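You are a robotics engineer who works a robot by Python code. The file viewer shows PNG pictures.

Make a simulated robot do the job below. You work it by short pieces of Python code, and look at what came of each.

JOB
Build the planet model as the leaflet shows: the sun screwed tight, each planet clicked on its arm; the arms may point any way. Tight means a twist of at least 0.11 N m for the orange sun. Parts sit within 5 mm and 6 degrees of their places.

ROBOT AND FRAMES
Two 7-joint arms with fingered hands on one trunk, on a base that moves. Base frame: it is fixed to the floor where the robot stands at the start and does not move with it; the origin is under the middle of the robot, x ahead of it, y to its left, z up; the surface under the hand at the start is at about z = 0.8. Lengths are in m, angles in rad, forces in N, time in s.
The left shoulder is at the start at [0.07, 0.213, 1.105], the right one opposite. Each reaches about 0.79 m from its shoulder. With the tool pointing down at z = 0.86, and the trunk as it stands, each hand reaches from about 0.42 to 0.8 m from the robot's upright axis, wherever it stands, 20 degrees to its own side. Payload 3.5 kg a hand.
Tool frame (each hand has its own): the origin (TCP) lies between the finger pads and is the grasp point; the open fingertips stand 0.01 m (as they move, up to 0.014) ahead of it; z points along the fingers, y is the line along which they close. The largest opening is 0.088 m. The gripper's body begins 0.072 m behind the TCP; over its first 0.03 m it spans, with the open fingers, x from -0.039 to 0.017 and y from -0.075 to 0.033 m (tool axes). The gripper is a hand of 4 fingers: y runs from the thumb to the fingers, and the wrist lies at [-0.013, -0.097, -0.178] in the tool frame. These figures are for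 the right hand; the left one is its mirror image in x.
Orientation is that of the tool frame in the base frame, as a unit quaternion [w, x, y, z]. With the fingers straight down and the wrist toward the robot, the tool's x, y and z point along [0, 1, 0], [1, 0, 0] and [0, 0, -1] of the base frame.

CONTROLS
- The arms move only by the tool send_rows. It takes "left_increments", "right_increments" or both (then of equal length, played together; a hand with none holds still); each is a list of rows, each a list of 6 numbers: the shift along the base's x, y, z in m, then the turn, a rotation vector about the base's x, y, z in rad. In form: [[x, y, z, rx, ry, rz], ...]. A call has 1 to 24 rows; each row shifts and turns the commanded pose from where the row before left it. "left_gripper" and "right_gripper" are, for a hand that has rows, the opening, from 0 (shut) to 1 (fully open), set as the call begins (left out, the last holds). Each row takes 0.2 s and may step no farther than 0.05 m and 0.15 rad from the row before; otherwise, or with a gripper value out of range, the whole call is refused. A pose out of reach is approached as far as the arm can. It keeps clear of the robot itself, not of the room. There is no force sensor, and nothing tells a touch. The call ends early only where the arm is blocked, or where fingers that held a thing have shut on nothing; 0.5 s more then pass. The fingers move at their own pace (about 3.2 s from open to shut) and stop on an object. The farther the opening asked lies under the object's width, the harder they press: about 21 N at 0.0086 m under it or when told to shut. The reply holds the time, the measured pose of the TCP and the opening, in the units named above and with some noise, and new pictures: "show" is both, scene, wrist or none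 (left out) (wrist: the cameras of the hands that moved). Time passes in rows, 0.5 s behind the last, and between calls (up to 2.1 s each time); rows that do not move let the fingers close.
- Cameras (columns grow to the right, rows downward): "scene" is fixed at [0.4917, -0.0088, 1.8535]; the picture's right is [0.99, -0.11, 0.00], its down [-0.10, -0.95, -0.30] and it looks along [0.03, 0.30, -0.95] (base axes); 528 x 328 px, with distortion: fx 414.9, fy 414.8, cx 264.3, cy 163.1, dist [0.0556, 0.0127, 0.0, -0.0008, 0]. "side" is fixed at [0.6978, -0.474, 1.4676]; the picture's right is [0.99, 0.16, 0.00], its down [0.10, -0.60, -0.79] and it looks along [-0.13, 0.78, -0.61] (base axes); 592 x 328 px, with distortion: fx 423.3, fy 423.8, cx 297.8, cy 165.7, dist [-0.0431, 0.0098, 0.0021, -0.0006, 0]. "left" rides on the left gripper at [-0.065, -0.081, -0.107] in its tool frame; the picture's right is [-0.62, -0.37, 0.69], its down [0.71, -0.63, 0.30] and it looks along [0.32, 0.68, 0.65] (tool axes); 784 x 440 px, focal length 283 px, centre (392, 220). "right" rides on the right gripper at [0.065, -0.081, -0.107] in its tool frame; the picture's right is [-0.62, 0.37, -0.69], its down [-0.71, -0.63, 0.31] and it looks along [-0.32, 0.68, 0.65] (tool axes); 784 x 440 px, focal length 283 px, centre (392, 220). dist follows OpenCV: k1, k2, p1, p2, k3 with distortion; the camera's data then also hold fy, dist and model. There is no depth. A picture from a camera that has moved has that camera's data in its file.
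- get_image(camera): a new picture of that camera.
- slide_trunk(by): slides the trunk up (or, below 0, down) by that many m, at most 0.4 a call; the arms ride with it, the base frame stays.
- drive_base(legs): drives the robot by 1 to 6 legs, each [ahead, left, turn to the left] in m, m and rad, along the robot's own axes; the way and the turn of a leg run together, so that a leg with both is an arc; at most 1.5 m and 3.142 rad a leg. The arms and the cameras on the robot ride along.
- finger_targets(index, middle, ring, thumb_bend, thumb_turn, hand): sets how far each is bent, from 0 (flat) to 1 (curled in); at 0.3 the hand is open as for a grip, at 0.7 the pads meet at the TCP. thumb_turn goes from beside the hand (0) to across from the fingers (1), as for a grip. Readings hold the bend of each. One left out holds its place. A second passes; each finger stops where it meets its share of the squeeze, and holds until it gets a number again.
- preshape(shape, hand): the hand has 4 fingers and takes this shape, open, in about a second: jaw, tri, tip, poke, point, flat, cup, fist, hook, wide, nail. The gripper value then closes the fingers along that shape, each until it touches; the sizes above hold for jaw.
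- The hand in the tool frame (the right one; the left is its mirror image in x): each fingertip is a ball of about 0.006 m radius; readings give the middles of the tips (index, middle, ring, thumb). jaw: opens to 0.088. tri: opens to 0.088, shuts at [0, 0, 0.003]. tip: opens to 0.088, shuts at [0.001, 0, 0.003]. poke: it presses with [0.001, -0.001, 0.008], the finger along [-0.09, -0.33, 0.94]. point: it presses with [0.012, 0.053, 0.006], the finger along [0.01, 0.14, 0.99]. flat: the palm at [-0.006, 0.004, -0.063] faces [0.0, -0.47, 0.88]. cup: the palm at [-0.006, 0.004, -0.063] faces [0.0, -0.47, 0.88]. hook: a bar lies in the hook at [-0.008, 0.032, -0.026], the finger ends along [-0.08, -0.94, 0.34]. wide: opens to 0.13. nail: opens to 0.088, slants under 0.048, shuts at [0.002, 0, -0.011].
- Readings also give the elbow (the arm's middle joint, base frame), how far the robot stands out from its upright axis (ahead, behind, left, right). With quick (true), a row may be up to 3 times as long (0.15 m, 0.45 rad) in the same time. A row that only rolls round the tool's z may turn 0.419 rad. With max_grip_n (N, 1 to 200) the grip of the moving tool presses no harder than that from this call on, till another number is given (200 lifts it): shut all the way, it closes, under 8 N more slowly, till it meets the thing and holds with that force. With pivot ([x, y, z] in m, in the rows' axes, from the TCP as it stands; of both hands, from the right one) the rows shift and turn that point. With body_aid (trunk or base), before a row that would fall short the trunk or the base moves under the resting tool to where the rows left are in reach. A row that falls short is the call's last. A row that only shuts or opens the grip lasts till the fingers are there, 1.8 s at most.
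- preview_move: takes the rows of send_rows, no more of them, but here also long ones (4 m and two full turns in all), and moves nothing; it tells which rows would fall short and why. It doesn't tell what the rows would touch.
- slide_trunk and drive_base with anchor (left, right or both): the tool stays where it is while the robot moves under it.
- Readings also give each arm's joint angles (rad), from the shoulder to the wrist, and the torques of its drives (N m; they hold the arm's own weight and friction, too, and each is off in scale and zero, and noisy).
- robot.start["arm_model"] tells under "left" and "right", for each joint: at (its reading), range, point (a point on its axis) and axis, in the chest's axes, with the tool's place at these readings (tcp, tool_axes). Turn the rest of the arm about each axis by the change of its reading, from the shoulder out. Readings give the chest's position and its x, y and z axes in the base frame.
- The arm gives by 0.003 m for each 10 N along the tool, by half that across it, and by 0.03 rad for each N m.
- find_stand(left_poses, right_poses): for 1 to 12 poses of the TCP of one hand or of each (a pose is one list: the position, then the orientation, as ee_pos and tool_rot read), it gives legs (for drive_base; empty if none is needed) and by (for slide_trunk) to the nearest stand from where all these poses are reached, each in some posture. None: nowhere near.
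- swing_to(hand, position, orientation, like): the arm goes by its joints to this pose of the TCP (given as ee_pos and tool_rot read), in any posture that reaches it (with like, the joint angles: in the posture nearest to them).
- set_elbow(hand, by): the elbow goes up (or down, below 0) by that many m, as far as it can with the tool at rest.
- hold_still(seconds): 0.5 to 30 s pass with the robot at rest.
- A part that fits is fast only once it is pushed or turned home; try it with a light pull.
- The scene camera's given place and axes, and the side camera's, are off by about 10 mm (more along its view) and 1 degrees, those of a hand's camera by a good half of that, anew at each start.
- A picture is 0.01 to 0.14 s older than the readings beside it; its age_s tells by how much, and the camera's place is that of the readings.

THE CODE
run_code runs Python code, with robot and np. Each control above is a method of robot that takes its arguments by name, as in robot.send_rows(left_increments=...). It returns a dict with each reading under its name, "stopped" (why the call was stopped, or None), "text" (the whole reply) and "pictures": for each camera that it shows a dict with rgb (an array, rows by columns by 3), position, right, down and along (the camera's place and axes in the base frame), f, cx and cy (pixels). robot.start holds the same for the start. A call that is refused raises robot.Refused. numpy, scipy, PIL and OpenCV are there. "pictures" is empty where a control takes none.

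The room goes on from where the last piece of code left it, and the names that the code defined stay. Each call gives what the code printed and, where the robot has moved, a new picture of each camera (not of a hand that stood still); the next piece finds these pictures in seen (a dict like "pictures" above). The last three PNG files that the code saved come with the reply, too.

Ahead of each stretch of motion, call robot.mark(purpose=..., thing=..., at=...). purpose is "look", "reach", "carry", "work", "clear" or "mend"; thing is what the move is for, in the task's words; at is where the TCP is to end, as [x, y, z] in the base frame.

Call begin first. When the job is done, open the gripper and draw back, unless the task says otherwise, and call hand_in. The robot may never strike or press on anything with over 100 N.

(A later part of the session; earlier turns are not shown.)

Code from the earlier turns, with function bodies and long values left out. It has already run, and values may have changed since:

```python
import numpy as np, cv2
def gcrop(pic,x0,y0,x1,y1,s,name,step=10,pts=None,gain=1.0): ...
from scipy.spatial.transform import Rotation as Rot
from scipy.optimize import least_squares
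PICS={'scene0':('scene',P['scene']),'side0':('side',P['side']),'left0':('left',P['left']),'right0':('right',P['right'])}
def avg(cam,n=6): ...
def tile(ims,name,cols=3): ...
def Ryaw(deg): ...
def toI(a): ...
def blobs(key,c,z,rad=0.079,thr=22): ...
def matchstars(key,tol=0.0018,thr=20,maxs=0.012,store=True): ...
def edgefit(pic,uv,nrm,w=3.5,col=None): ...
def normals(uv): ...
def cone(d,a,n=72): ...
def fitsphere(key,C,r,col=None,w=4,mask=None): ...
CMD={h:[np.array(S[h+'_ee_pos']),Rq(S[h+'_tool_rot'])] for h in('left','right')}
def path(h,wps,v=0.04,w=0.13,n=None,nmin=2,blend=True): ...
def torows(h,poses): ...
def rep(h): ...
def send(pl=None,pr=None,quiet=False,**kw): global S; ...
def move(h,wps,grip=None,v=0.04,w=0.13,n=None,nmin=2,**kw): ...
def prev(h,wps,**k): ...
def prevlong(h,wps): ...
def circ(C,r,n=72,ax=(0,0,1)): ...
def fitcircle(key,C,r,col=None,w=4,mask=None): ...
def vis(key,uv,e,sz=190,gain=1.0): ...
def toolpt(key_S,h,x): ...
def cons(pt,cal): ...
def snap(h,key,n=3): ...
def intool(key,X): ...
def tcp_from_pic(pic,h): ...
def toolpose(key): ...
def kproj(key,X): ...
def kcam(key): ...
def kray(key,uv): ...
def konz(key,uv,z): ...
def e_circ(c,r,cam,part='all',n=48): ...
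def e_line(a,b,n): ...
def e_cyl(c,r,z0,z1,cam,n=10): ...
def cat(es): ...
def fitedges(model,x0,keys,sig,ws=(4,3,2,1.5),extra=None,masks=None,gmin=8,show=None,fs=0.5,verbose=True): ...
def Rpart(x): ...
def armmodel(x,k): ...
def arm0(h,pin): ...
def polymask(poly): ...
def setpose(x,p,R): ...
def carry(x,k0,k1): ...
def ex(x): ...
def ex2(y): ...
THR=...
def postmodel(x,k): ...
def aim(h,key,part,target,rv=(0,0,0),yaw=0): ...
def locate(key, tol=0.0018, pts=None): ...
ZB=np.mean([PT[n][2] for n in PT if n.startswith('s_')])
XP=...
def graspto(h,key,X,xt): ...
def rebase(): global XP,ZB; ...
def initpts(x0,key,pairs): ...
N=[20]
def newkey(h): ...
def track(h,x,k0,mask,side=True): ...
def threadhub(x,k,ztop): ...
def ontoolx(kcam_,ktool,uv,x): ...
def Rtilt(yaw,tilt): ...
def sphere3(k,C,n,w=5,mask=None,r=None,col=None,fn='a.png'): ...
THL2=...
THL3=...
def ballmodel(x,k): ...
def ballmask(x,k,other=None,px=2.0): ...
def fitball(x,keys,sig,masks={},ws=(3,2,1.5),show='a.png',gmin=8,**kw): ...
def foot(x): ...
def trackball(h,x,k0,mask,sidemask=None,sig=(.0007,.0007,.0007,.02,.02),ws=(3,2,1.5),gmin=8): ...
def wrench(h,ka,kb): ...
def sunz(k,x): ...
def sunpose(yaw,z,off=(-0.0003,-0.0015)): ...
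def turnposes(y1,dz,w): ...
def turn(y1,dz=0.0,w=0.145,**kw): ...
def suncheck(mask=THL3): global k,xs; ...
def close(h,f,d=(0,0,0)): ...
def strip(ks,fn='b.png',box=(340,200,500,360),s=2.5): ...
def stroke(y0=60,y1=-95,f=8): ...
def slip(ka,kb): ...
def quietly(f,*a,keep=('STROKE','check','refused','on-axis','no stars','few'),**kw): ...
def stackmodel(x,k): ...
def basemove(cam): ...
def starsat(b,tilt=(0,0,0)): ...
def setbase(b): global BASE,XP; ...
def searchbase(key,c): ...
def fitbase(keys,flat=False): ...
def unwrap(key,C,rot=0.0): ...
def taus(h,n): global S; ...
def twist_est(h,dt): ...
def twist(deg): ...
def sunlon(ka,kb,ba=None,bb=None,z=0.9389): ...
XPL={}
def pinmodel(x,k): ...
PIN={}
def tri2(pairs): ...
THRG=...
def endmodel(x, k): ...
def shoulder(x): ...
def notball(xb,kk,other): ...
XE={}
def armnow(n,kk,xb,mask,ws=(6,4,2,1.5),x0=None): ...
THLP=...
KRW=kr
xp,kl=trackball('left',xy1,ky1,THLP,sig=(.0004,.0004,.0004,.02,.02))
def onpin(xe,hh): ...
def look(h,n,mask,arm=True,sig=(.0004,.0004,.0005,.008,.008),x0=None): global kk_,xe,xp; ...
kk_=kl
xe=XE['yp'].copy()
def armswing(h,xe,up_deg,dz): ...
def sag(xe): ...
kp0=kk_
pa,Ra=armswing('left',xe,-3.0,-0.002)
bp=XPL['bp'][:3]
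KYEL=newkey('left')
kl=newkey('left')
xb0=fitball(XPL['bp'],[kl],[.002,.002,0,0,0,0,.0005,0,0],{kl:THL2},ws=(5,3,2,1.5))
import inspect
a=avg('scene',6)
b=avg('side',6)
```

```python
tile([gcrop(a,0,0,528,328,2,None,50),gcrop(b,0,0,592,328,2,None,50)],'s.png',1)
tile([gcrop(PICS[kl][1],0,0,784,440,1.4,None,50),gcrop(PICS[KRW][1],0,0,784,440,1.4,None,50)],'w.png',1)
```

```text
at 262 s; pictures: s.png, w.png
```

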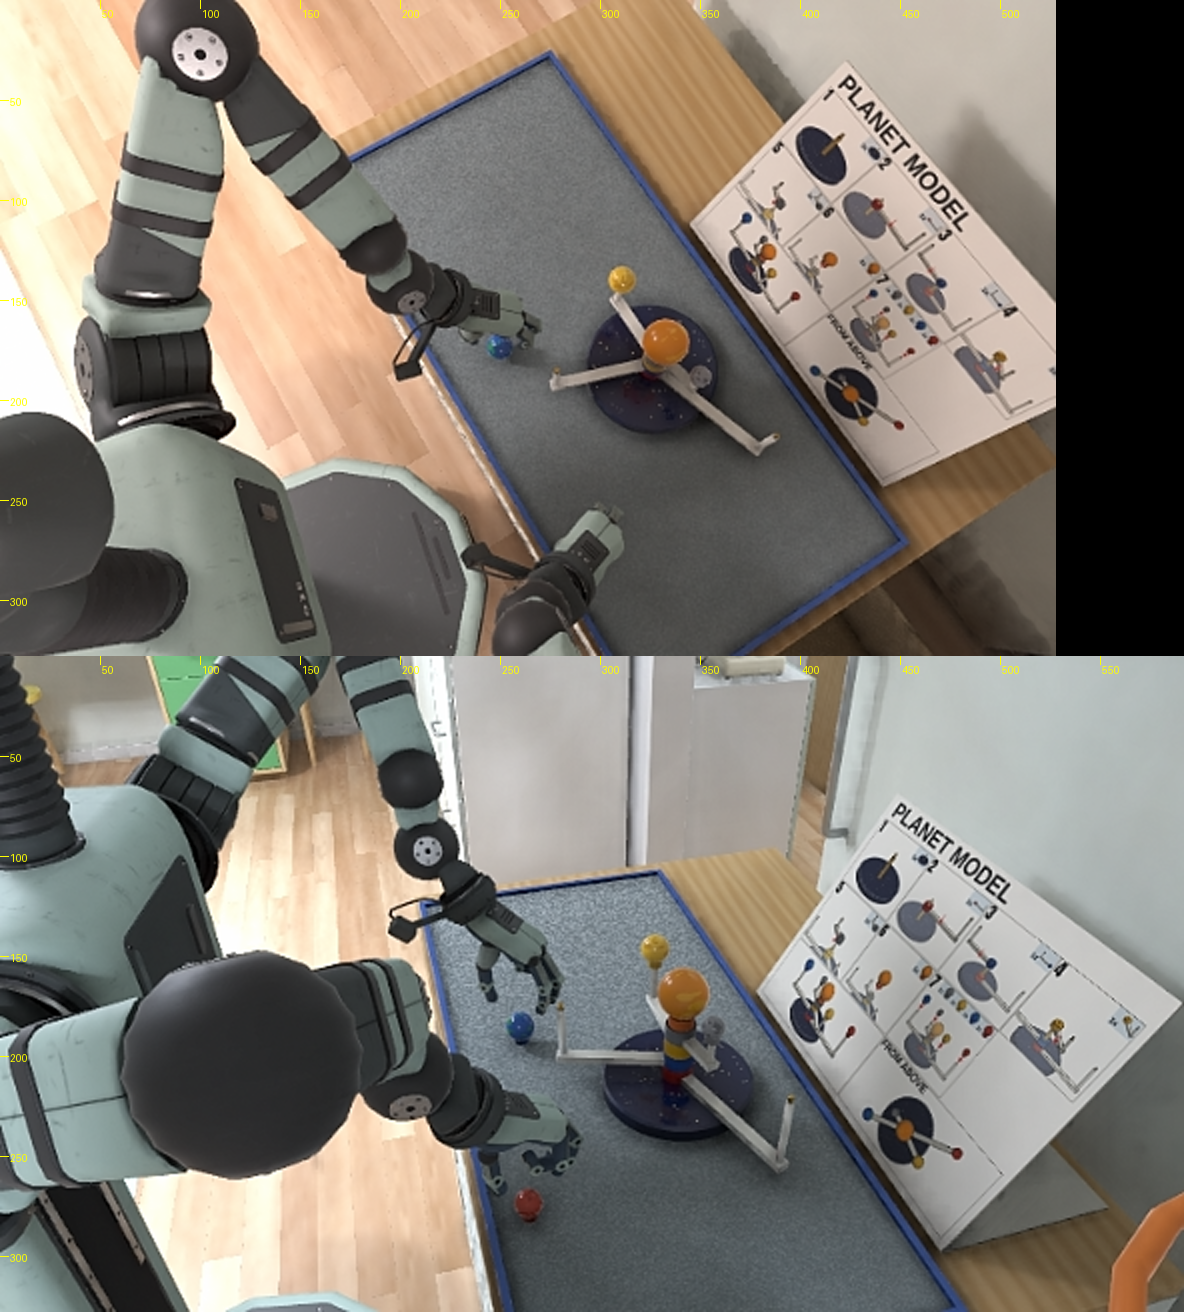

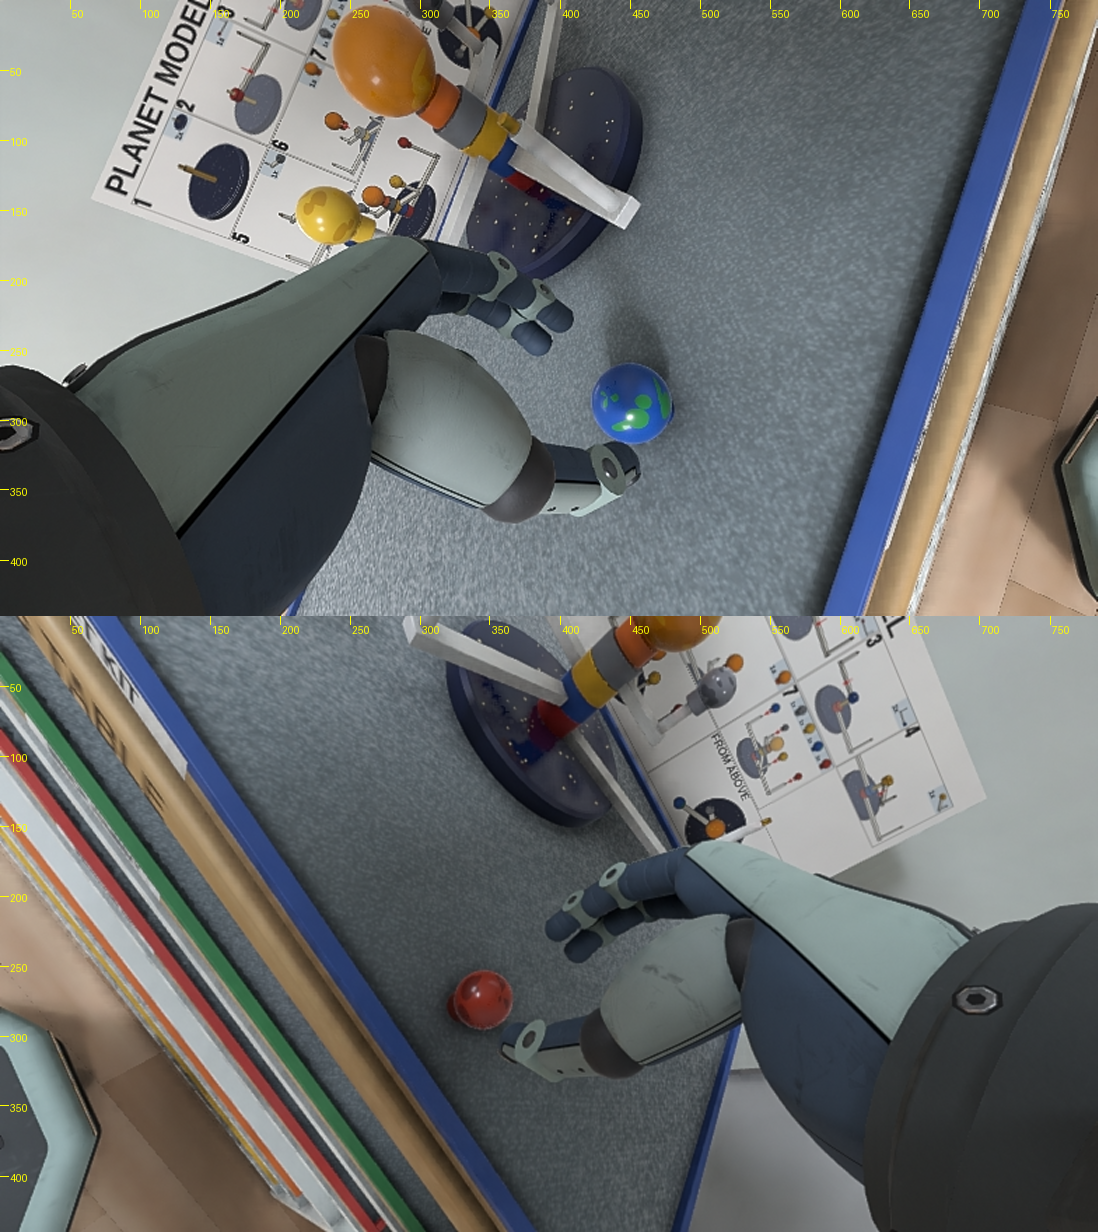

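```python
g=graspto('left',kl,xb0[:3],[0,-0.0005,0.003]); print(g)
robot.mark(purpose='reach',thing='blue planet',at=[float(v) for v in g])
move('left',[(g,None)],v=0.015)
k=newkey('left'); locate(k)
x=fitball(xb0,[k],[.002,.002,0,0,0,0,0,0,0],{k:THL3},ws=(5,3,1.5),show='a.png',gmin=6)
print('in tool',intool(k,x[:3]))
gcrop(PICS[k][1],300,180,520,400,4,'w.png',20)
```

```text
[0.4826 0.2801 0.837 ]
left t 263.0 pos [0.4832 0.2788 0.8357] err mm [ 0.6 -1.3 -1.3] rot err mrad [-2.7  2.9 -1.8] open 0.0477 stopped None
   bend [0.48, 0.48, 0.95, 0.5, 1.0] tips [[-0.0073, 0.0291, 0.003], [0.0072, 0.0297, 0.003], [0.0212, -0.0062, -0.0463], [-0.0007, -0.0309, 0.0025]] 
   q [2.349, 0.651, 0.319, 2.412, 0.284, 0.562, -0.688] tau [9.55, -2.78, 3.62, 0.21, -0.59, 0.35, -0.01] elbow [0.289, 0.4451, 1.2525] chest z 1.1058
NOTE ["left joints allow a turn about the tool's z of: [2.967, -0.175]"]
left101 stars 6 shift [-0.0003  0.0007]
  extra [ 0.0012 -0.0007 -0.0003 -0.0012  0.0007  0.0013] rms px 0.5265970316025089
fit [0.4829 0.2775 0.8323 0.     0.     0.     0.0168 0.0236 0.0077] 
 sd [0.0001 0.0001 0.     0.     0.     0.     0.     0.     0.    ] {'left101': (74, 0.25)}
in tool [-0.0009 -0.001   0.0028]
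at 263 s; pictures: scene, left, side, a.png, w.png
```

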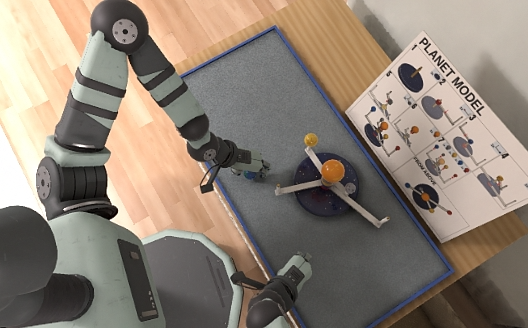

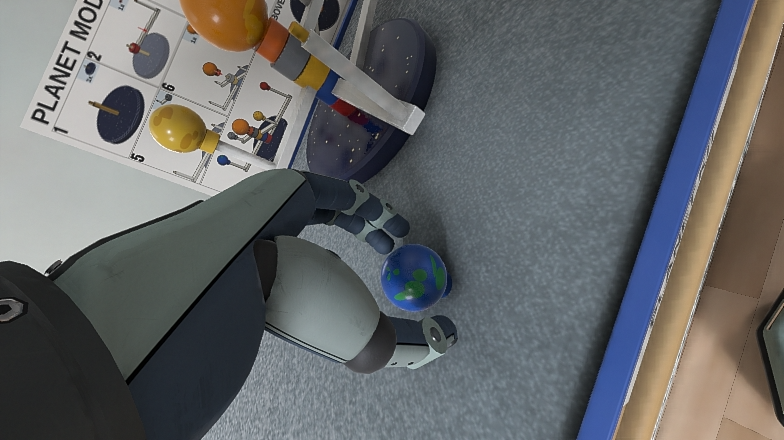

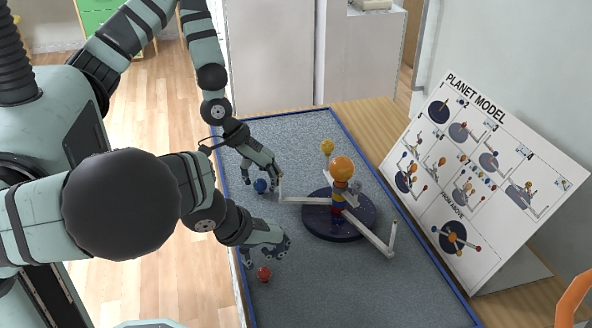

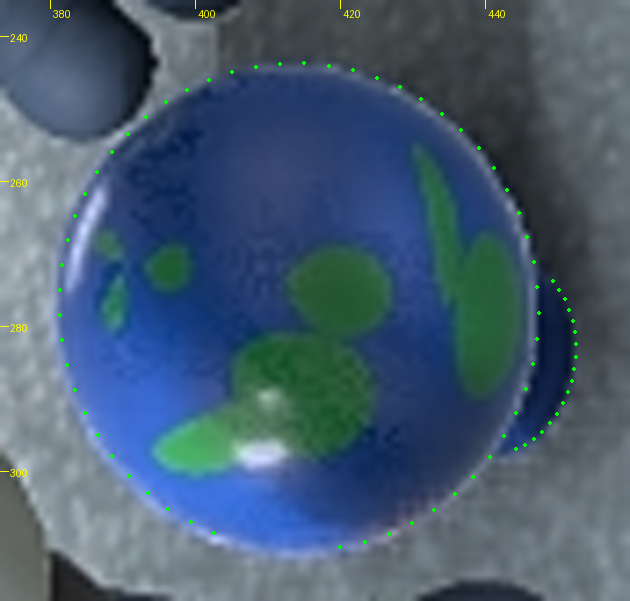

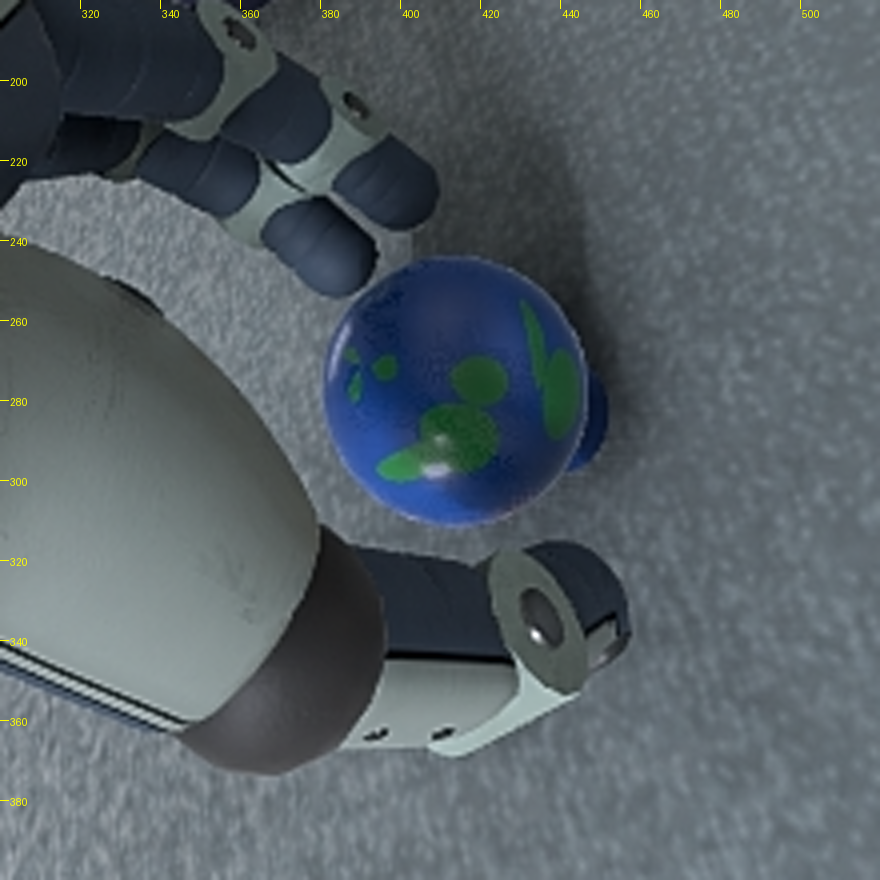

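```python
g=graspto('left',k,x[:3],[-0.0002,-0.0004,0.003]); print(g-CMD['left'][0])
move('left',[(g,None)],grip=0.039/0.088,n=2,quiet=True)
move('left',[(g,None)],grip=0,n=1,max_grip_n=14)
kg=newkey('left'); locate(kg)
xh=fitball(x,[kg],[.002,.002,.0005,.05,.05,0,0,0,0],{kg:THLP},ws=(5,3,1.5),show='a.png',gmin=6)
print('in tool',intool(kg,xh[:3]),np.degrees(xh[3:5]))
gcrop(PICS[kg][1],300,180,520,400,4,'w.png',20)
```

```text
[-0.0007 -0.0006  0.0002]
NOTE ["left joints allow a turn about the tool's z of: [2.967, -0.175]"]
left t 265.5 pos [0.4847 0.2784 0.8362] err mm [ 2.7 -1.  -1. ] rot err mrad [-2.8  0.1 -0.5] open 0.026 stopped None
   bend [0.59, 0.59, 0.98, 0.57, 1.0] tips [[-0.0081, 0.0182, 0.004], [0.0078, 0.018, 0.003], [0.0204, -0.005, -0.0498], [0.0002, -0.0201, 0.0011]] 
   q [2.349, 0.648, 0.321, 2.412, 0.286, 0.562, -0.684] tau [9.35, -3.23, 3.86, 0.32, -0.51, 0.28, 0.05] elbow [0.2896, 0.4345, 1.2559] chest z 1.1058
NOTE ["left joints allow a turn about the tool's z of: [2.967, -0.175]"]
left102 stars 5 shift [-0.0028  0.0021]
  extra [ 0.0013 -0.002   0.0008 -0.0011  0.0001 -0.    ] rms px 0.14241199610532088
fit [0.4838 0.2778 0.8326 0.034  0.0435 0.     0.0168 0.0236 0.0077] 
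 sd [0.0004 0.0002 0.0004 0.0131 0.0163 0.     0.     0.     0.    ] {'left102': (57, 0.24)}
in tool [-0.0001  0.0001  0.0038] [1.9503 2.493 ]
at 266 s; pictures: scene, left, side, a.png, w.png
```

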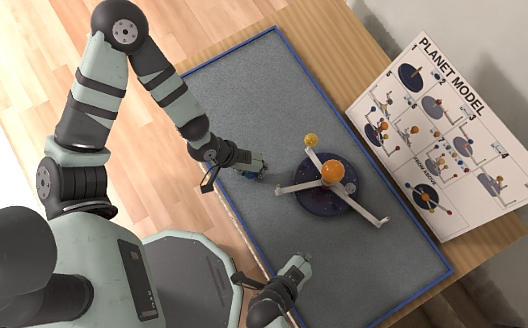

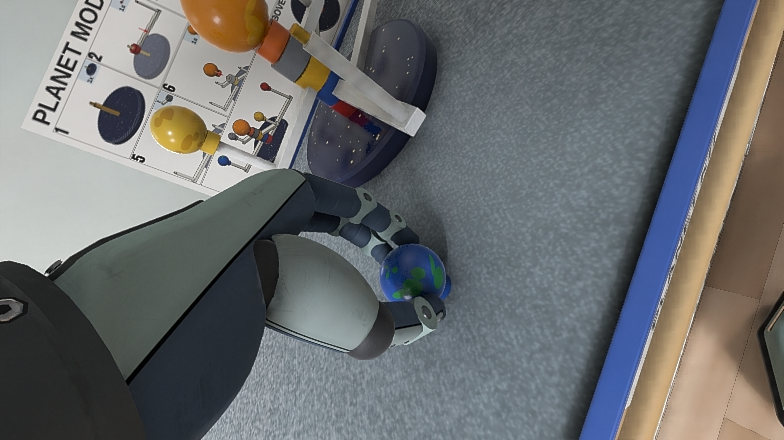

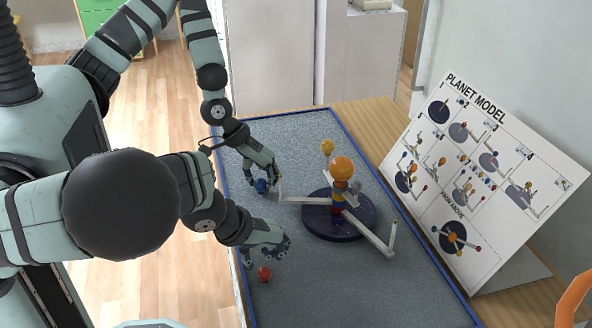

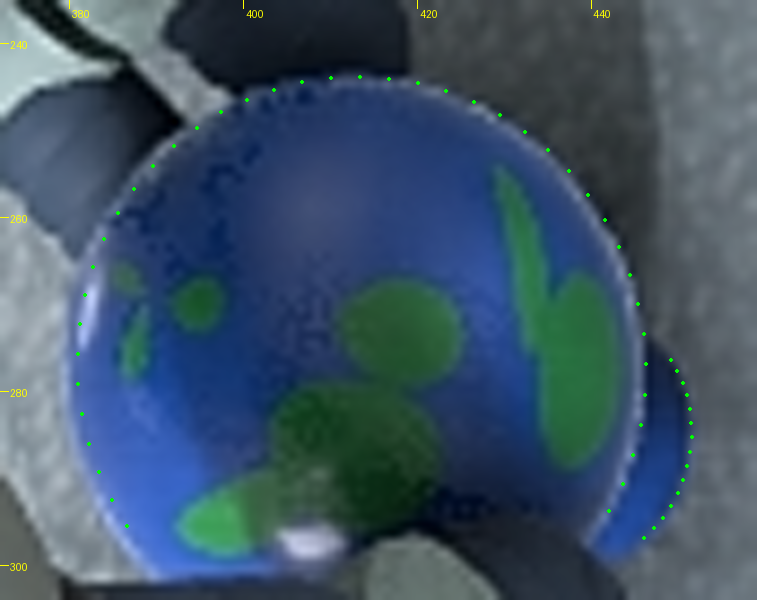

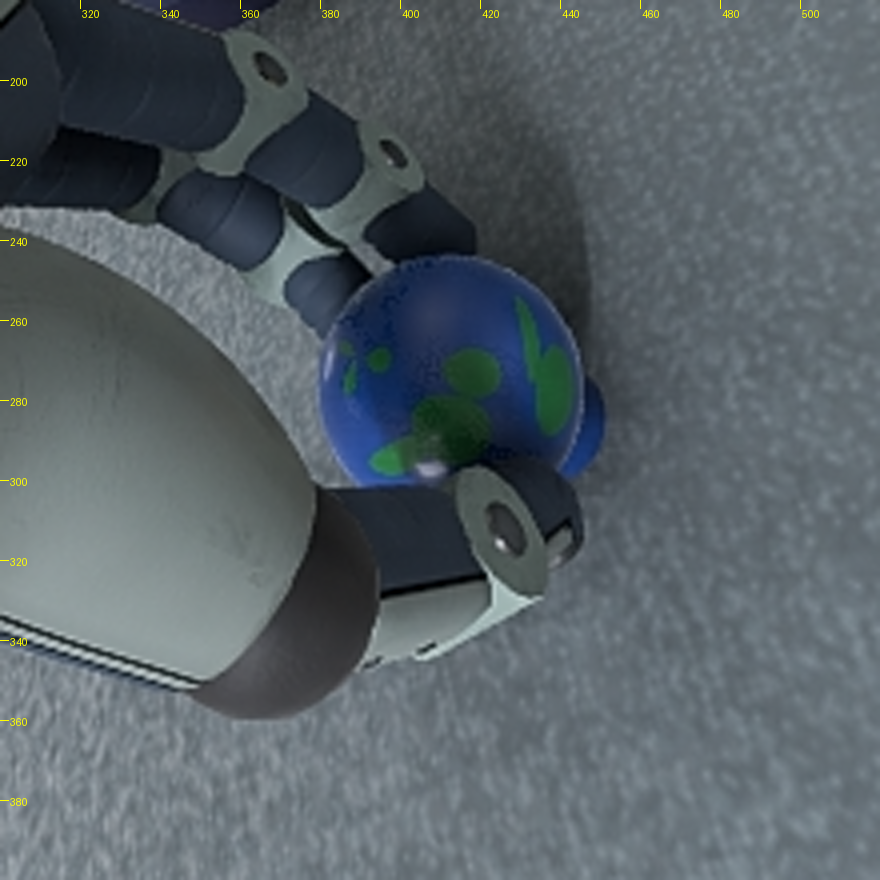

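```python
pn=PIN['bp']
pa,Ra=aim('left',kg,foot(xh),[pn[0],pn[1],pn[2]+0.0075+0.015],-0.5*np.r_[xh[3:5],0]+0.6*np.radians(1.3)*np.array([0.115,-0.993,0]))
print(pa,np.degrees(Rot.from_matrix(Ra@Ryaw(-5).T).as_rotvec()))
c=CMD['left'][0]
wps=[(c+[0,0,0.025],None,0.02),(c+[0.008,-0.008,0.095],None),(0.5*(c+pa)*[1,1,0]+[0,0,pa[2]+0.004],Ra),(pa,Ra,0.025)]
pp=path('left',wps); r=robot.preview_move(left_increments=torows('left',pp)); print(r['text'])
```

```text
[0.5448 0.2183 0.9626] [-0.8855 -2.0211  0.    ]
every row is in reach
left fingertips at the last pose, as now bent (base frame): [[0.563, 0.208, 0.957], [0.565, 0.224, 0.958], [0.54, 0.24, 1.01], [0.526, 0.22, 0.958]]
at 266 s; pictures: scene, side
```

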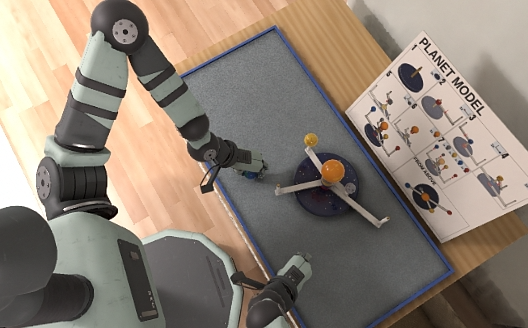

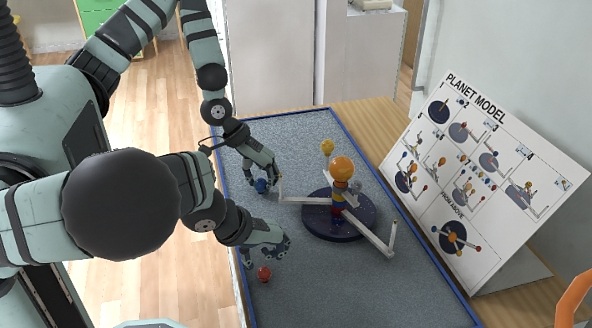

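```python
robot.mark(purpose='carry',thing='blue planet',at=[float(pa[0]),float(pa[1]),float(pa[2]-0.015)])
move('left',wps)
xp,kk=trackball('left',xh,kg,THLP,sig=(.0004,.0004,.0004,.02,.02),gmin=6)
ks='side%d'%N[0]
tile([gcrop(PICS[kk][1],360,200,580,380,4,None,20,kproj(kk,pinmodel(PIN['bp'],kk)[0])),gcrop(PICS[ks][1],250,125,330,215,8,None,20,kproj(ks,pinmodel(PIN['bp'],ks)[0]))],'w.png',2)
```

```text
left t 267.4 pos [0.5461 0.2184 0.9587] err mm [ 1.3  0.1 -3.9] rot err mrad [-0.2  2.  -0.5] open 0.0254 stopped None
   bend [0.59, 0.59, 1.0, 0.57, 1.0] tips [[-0.0081, 0.0182, 0.004], [0.0078, 0.018, 0.003], [0.0204, -0.0041, -0.0548], [0.0002, -0.0201, 0.0011]] 
   q [2.651, 0.379, 0.56, 2.29, 0.443, 0.168, -0.258] tau [9.67, -0.61, 3.05, -2.61, -0.3, 0.41, -0.01] elbow [0.2722, 0.3492, 1.3396] chest z 1.1058
NOTE ["left joints allow a turn about the tool's z of: [3.142, -1.745]"]
left103 stars 17 shift [0.0001 0.0004]
  extra [ 0.0011 -0.     -0.0015 -0.0007 -0.0001 -0.0006] rms px 0.283043585647681
>> left103 centre [0.5481 0.2171 0.9551] tilt deg [1.3 1.1] foot [0.5477 0.2176 0.9315] in tool [-0.0001  0.      0.0036] tcp [0.548  0.2173 0.9586] tcp-cmd [ 0.0032 -0.001  -0.004 ]
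at 267 s; pictures: scene, left, side, a.png, w.png
```

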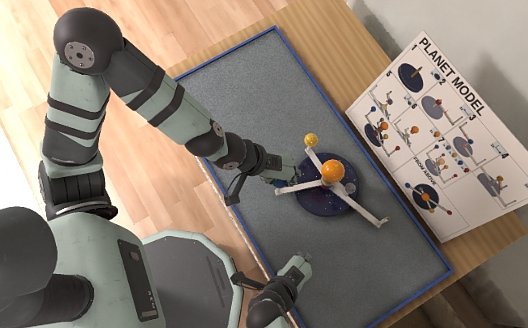

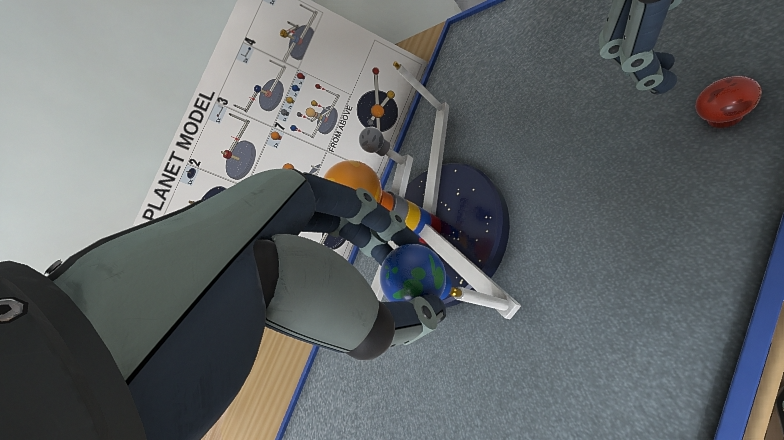

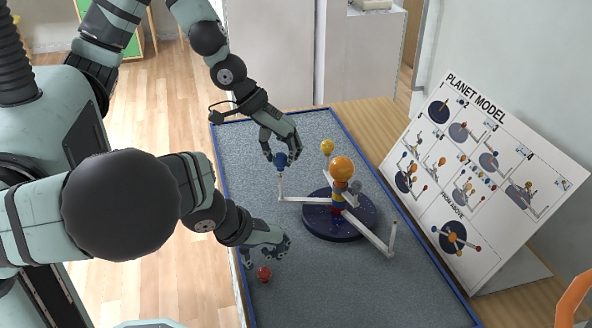

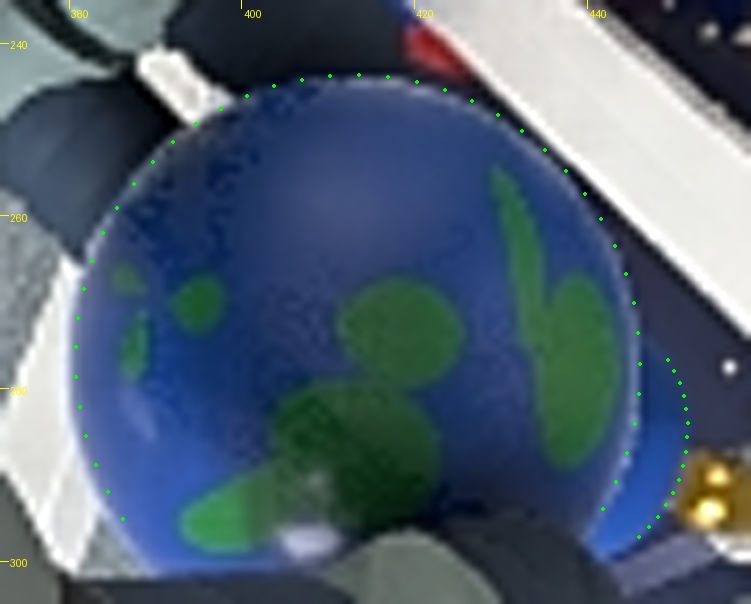

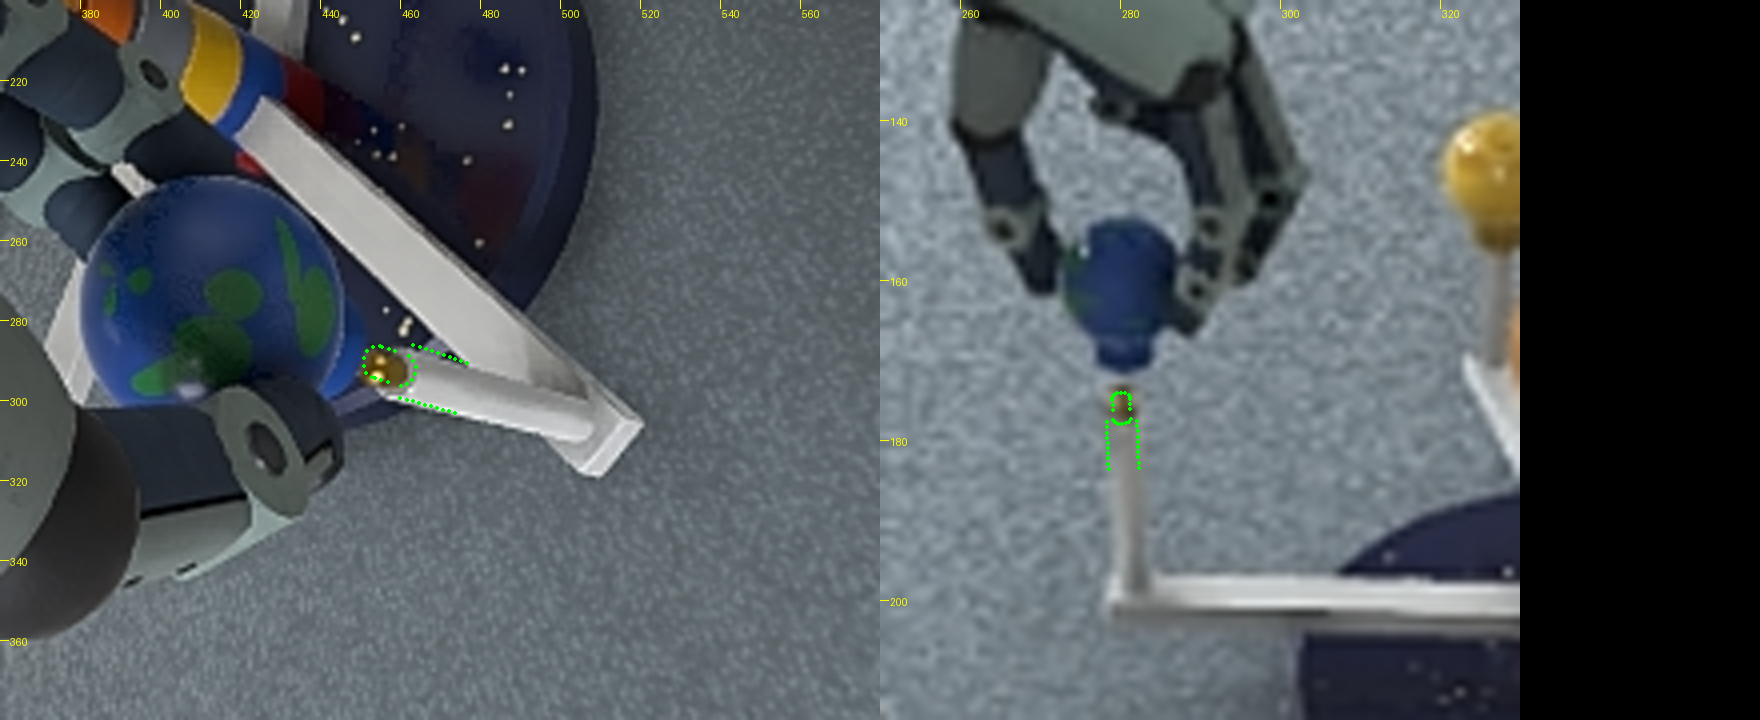

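```python
keys=['left100','left101',kk]
pn=fitedges(pinmodel,PIN['bp'],keys,[.002,.002,.002,0,0,0],ws=(3,2,1.5),gmin=8,masks={kk:notball(xp,kk,THLP)},show='p.png')
PIN['bp']=pn
d=np.arctan2(pn[1]-XP[1],pn[0]-XP[0]); tl=np.radians(1.3)*np.array([-np.sin(d),np.cos(d)])
XE['bp']=fitedges(endmodel,np.r_[XP[:2],ZB+0.027,tl,d,0.128,0.0614,XE['gp'][8:]],keys,[.0003,.0003,.0003,.02,.02,.01,.0005,.001,0,0,0,0,0],ws=(4,3,2,1.5),gmin=10,masks={kk:notball(xp,kk,THLP)},extra=lambda x:(shoulder(x)-pn[:3])/0.0002,show='e.png')
xe=XE['bp'].copy(); print(sag(xe),np.degrees(xe[3:6]),shoulder(xe))
print('foot in pin frame',1000*Rpart(xe).T@(foot(xp)-shoulder(xe)))
```

```text
(model, x0, keys, sig, ws=(4, 3, 2, 1.5), extra=None, masks=None, gmin=8, show=None, fs=0.5, verbose=True)
fit [0.5466 0.218  0.9135 0.0075 0.0041 0.0023] 
 sd [0.0002 0.0001 0.0001 0.     0.     0.    ] {'left100': (39, 0.36), 'left101': (40, 0.31), 'left103': (34, 0.35)}
fit [ 0.6752  0.2321  0.8541 -0.008  -0.0205 -3.0276  0.1281  0.0619  0.007   0.0067  0.0009 -0.0081  0.0041] 
 sd [0.0003 0.0002 0.0002 0.0022 0.0028 0.0021 0.0003 0.0003 0.     0.     0.     0.     0.    ] {'left100': (69, 0.32), 'left101': (61, 0.24), 'left103': (70, 0.15)}
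1.1151183666534188 [  -0.4582   -1.1749 -173.4676] [0.5467 0.218  0.9135]
foot in pin frame [-1.3184  0.6661 18.022 ]
at 267 s; pictures: p.png, e.png
```

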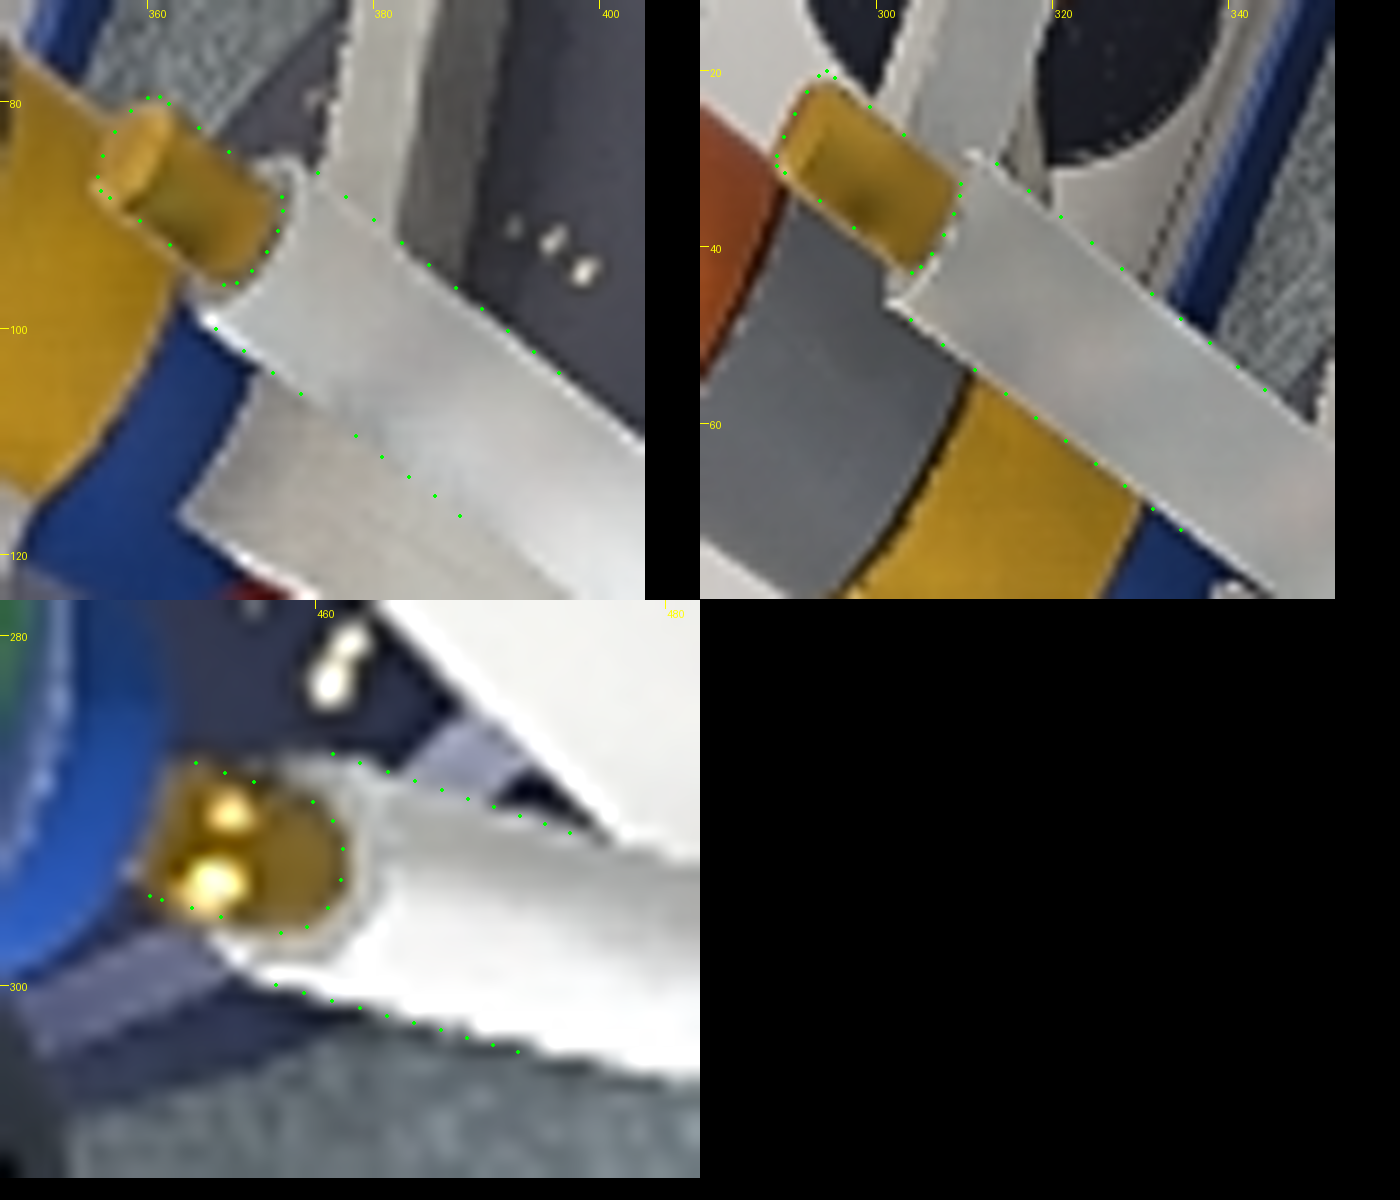

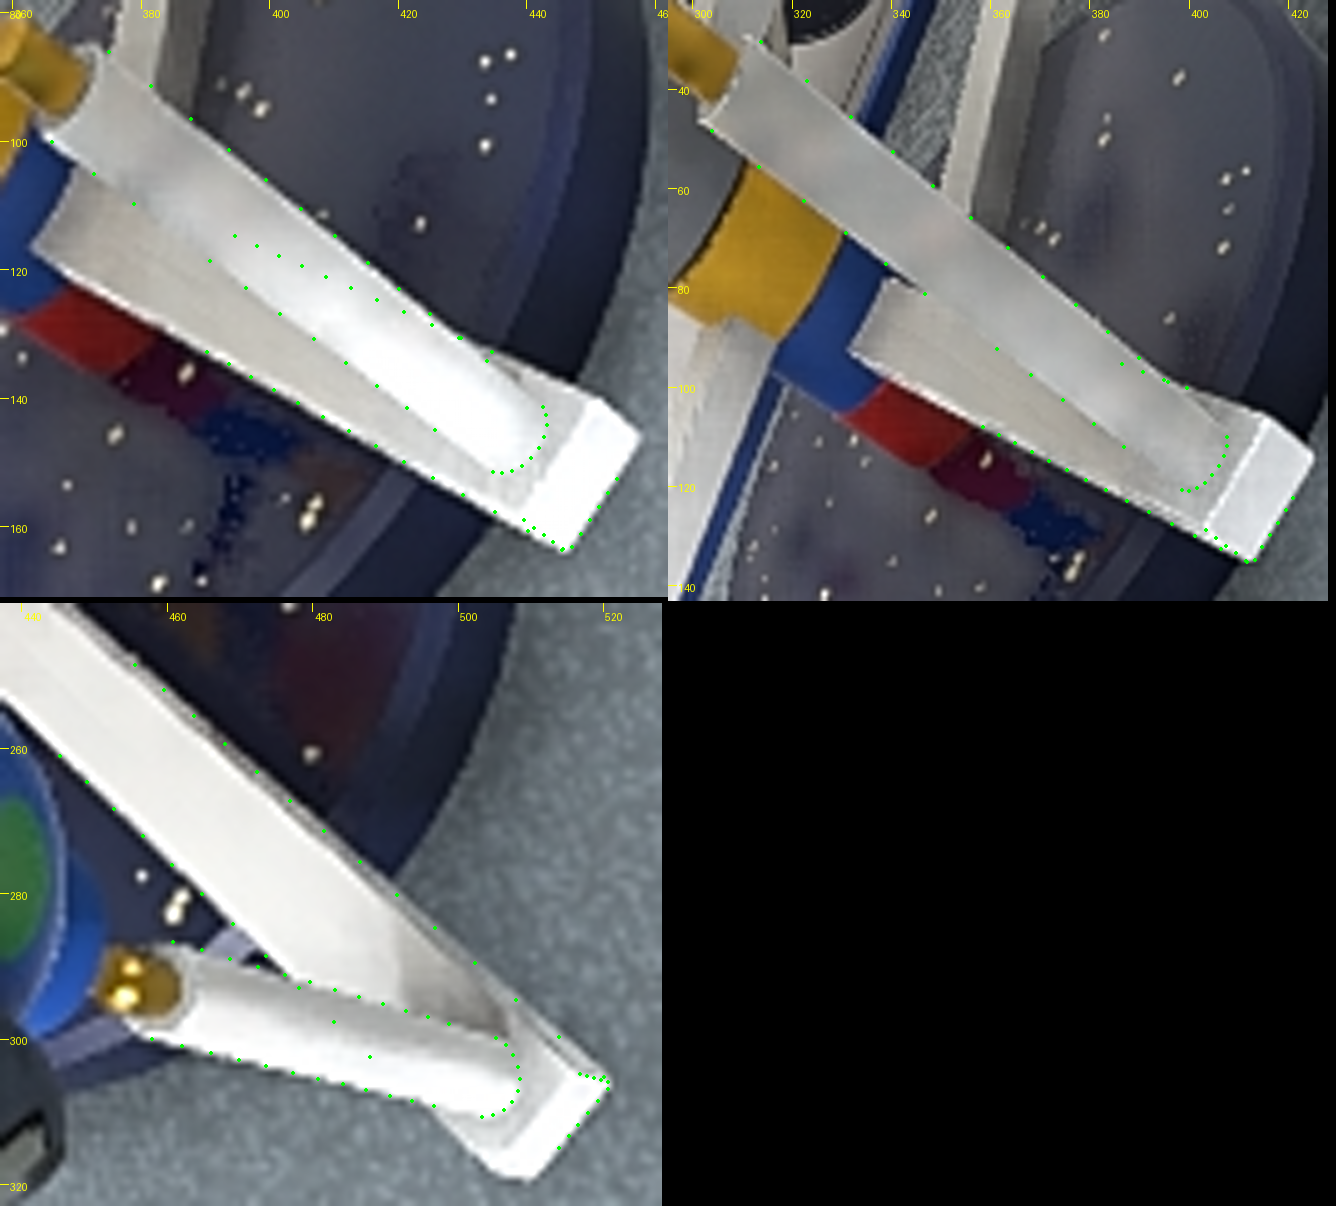

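```python
from scipy.ndimage import map_coordinates, gaussian_filter
def green(k):
    im=PICS[k][1]['rgb'].astype(float); return gaussian_filter((im[...,1]-im[...,2])/(im[...,1]+im[...,2]+20),0.7)
def texrot(k0,c0,k1,c1,r,mask):
    G0=green(k0);G1=green(k1); u0=kproj(k0,c0).ravel(); cam=kcam(k0)
    v=cam-c0; v/=np.linalg.norm(v); rng=np.random.default_rng(0); D=rng.normal(size=(20000,3)); D/=np.linalg.norm(D,axis=1)[:,None]
    D=D[D@v>0.4]; ok=mask(kproj(k1,c1+r*D)); D=D[ok]
    U0=kproj(k0,c0+r*D); a=map_coordinates(G0,[U0[:,1]-.5,U0[:,0]-.5],order=1)
    def f(p):
        U=kproj(k1,c1+r*Rot.from_rotvec(p[:3]).apply(D)); return map_coordinates(G1,[U[:,1]-.5,U[:,0]-.5],order=3)*p[3]+p[4]-a
    s=least_squares(f,[0,0,0,1,0],loss='soft_l1',f_scale=0.03,diff_step=None); return s.x
print(np.degrees(texrot('left101',x[:3],kk,xp[:3],0.0168,THLP)[:3]), np.degrees(xp[3:5]))
print(np.degrees(texrot('left101',x[:3],kg,xh[:3],0.0168,THLP)[:3]), np.degrees(xh[3:5]))
xs=fitball(xp,[ks],[.001,.001,.001,.05,.05,0,0,0,0],{ks:lambda uv:(uv[:,1]<155)|((uv[:,1]>164)&(uv[:,0]<286))},ws=(2,1.5),show='a.png',gmin=8)
print(np.degrees(xs[3:5]),foot(xs))
ps=fitedges(pinmodel,PIN['bp'],[ks],[.001,.001,.001,0,0,0],ws=(2,1.5),gmin=5,show='p.png')
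```

```text
[-0.0049  0.2243  0.144 ] [1.2701 1.1176]
[0.6835 3.222  0.7604] [1.9503 2.493 ]
fit [ 0.5482  0.2178  0.9559  0.0418  0.0319 -0.0004  0.0168  0.0236  0.0077] 
 sd [0.0006 0.0008 0.0007 0.0374 0.0329 0.     0.     0.     0.    ] {'side103': (59, 0.14)}
[2.3944 1.8302] [0.5474 0.2187 0.9324]
fit [0.5467 0.2179 0.9133 0.0075 0.0041 0.0023] 
 sd [0.0004 0.0009 0.0008 0.     0.     0.    ] {'side103': (40, 0.34)}
at 267 s; pictures: a.png, p.png
```

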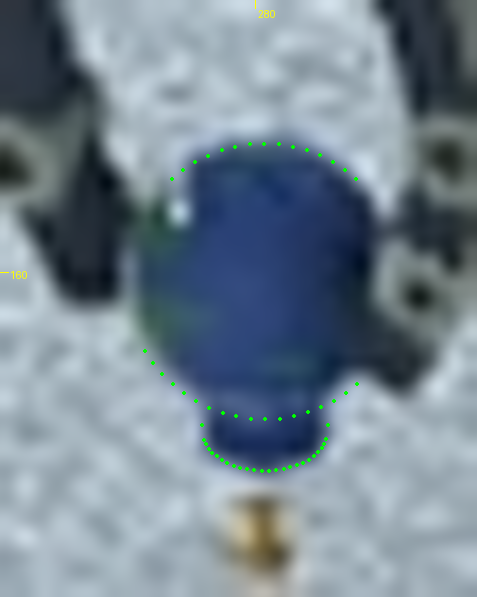

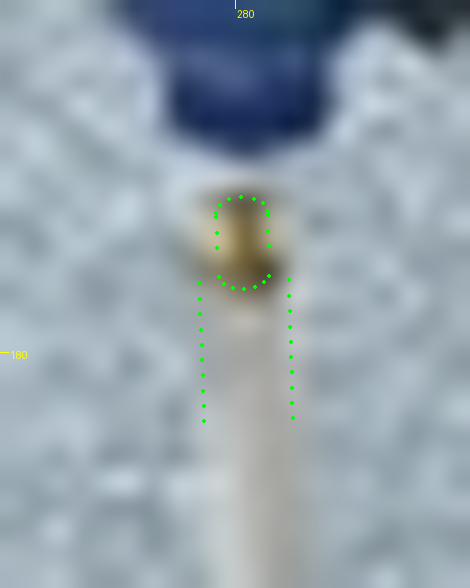

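```python
kk_=kk
xp[3:5]=np.radians([0.7,0.9])
pa,Ra=aim('left',kk_,foot(xp),onpin(xe,0.0105),np.radians([-0.6,-1.8,0])); print(pa-CMD['left'][0])
move('left',[(pa,Ra)],n=2,quiet=True)
rel,_=look('left','bp',THLP,False,(.0002,)*3+(.005,.005)); kfree=kk_
ks='side%d'%N[0]
def views(h,name='w.png'):
    ks='side%d'%N[0]; u=kproj(ks,foot(xp)).ravel(); box=(370,220,530,360) if h=='left' else (260,210,430,350)
    tile([gcrop(PICS[kk_][1],*box,5,None,20,None,1.2),gcrop(PICS[ks][1],u[0]-35,u[1]-35,u[0]+35,u[1]+35,10,None,20,None,1.2)],name,2)
views('left')
```

```text
[-0.0022  0.001  -0.0076]
NOTE ["left joints allow a turn about the tool's z of: [3.142, -2.094]"]
left104 stars 15 shift [-0.0017 -0.0009]
  extra [ 0.0016  0.0006 -0.      0.0009 -0.0006  0.0004] rms px 0.17698104358284245
>> left104 centre [0.5457 0.2186 0.949 ] tilt deg [ 0.  -0.7] foot [0.546  0.2186 0.9255] in tool [-0.0001  0.0001  0.0035] tcp [0.5454 0.2188 0.9525] tcp-cmd [ 0.0028 -0.0005 -0.0025]
   foot in pin frame mm [ 0.4 -0.5 12. ]
at 268 s; pictures: scene, left, side, a.png, w.png
```

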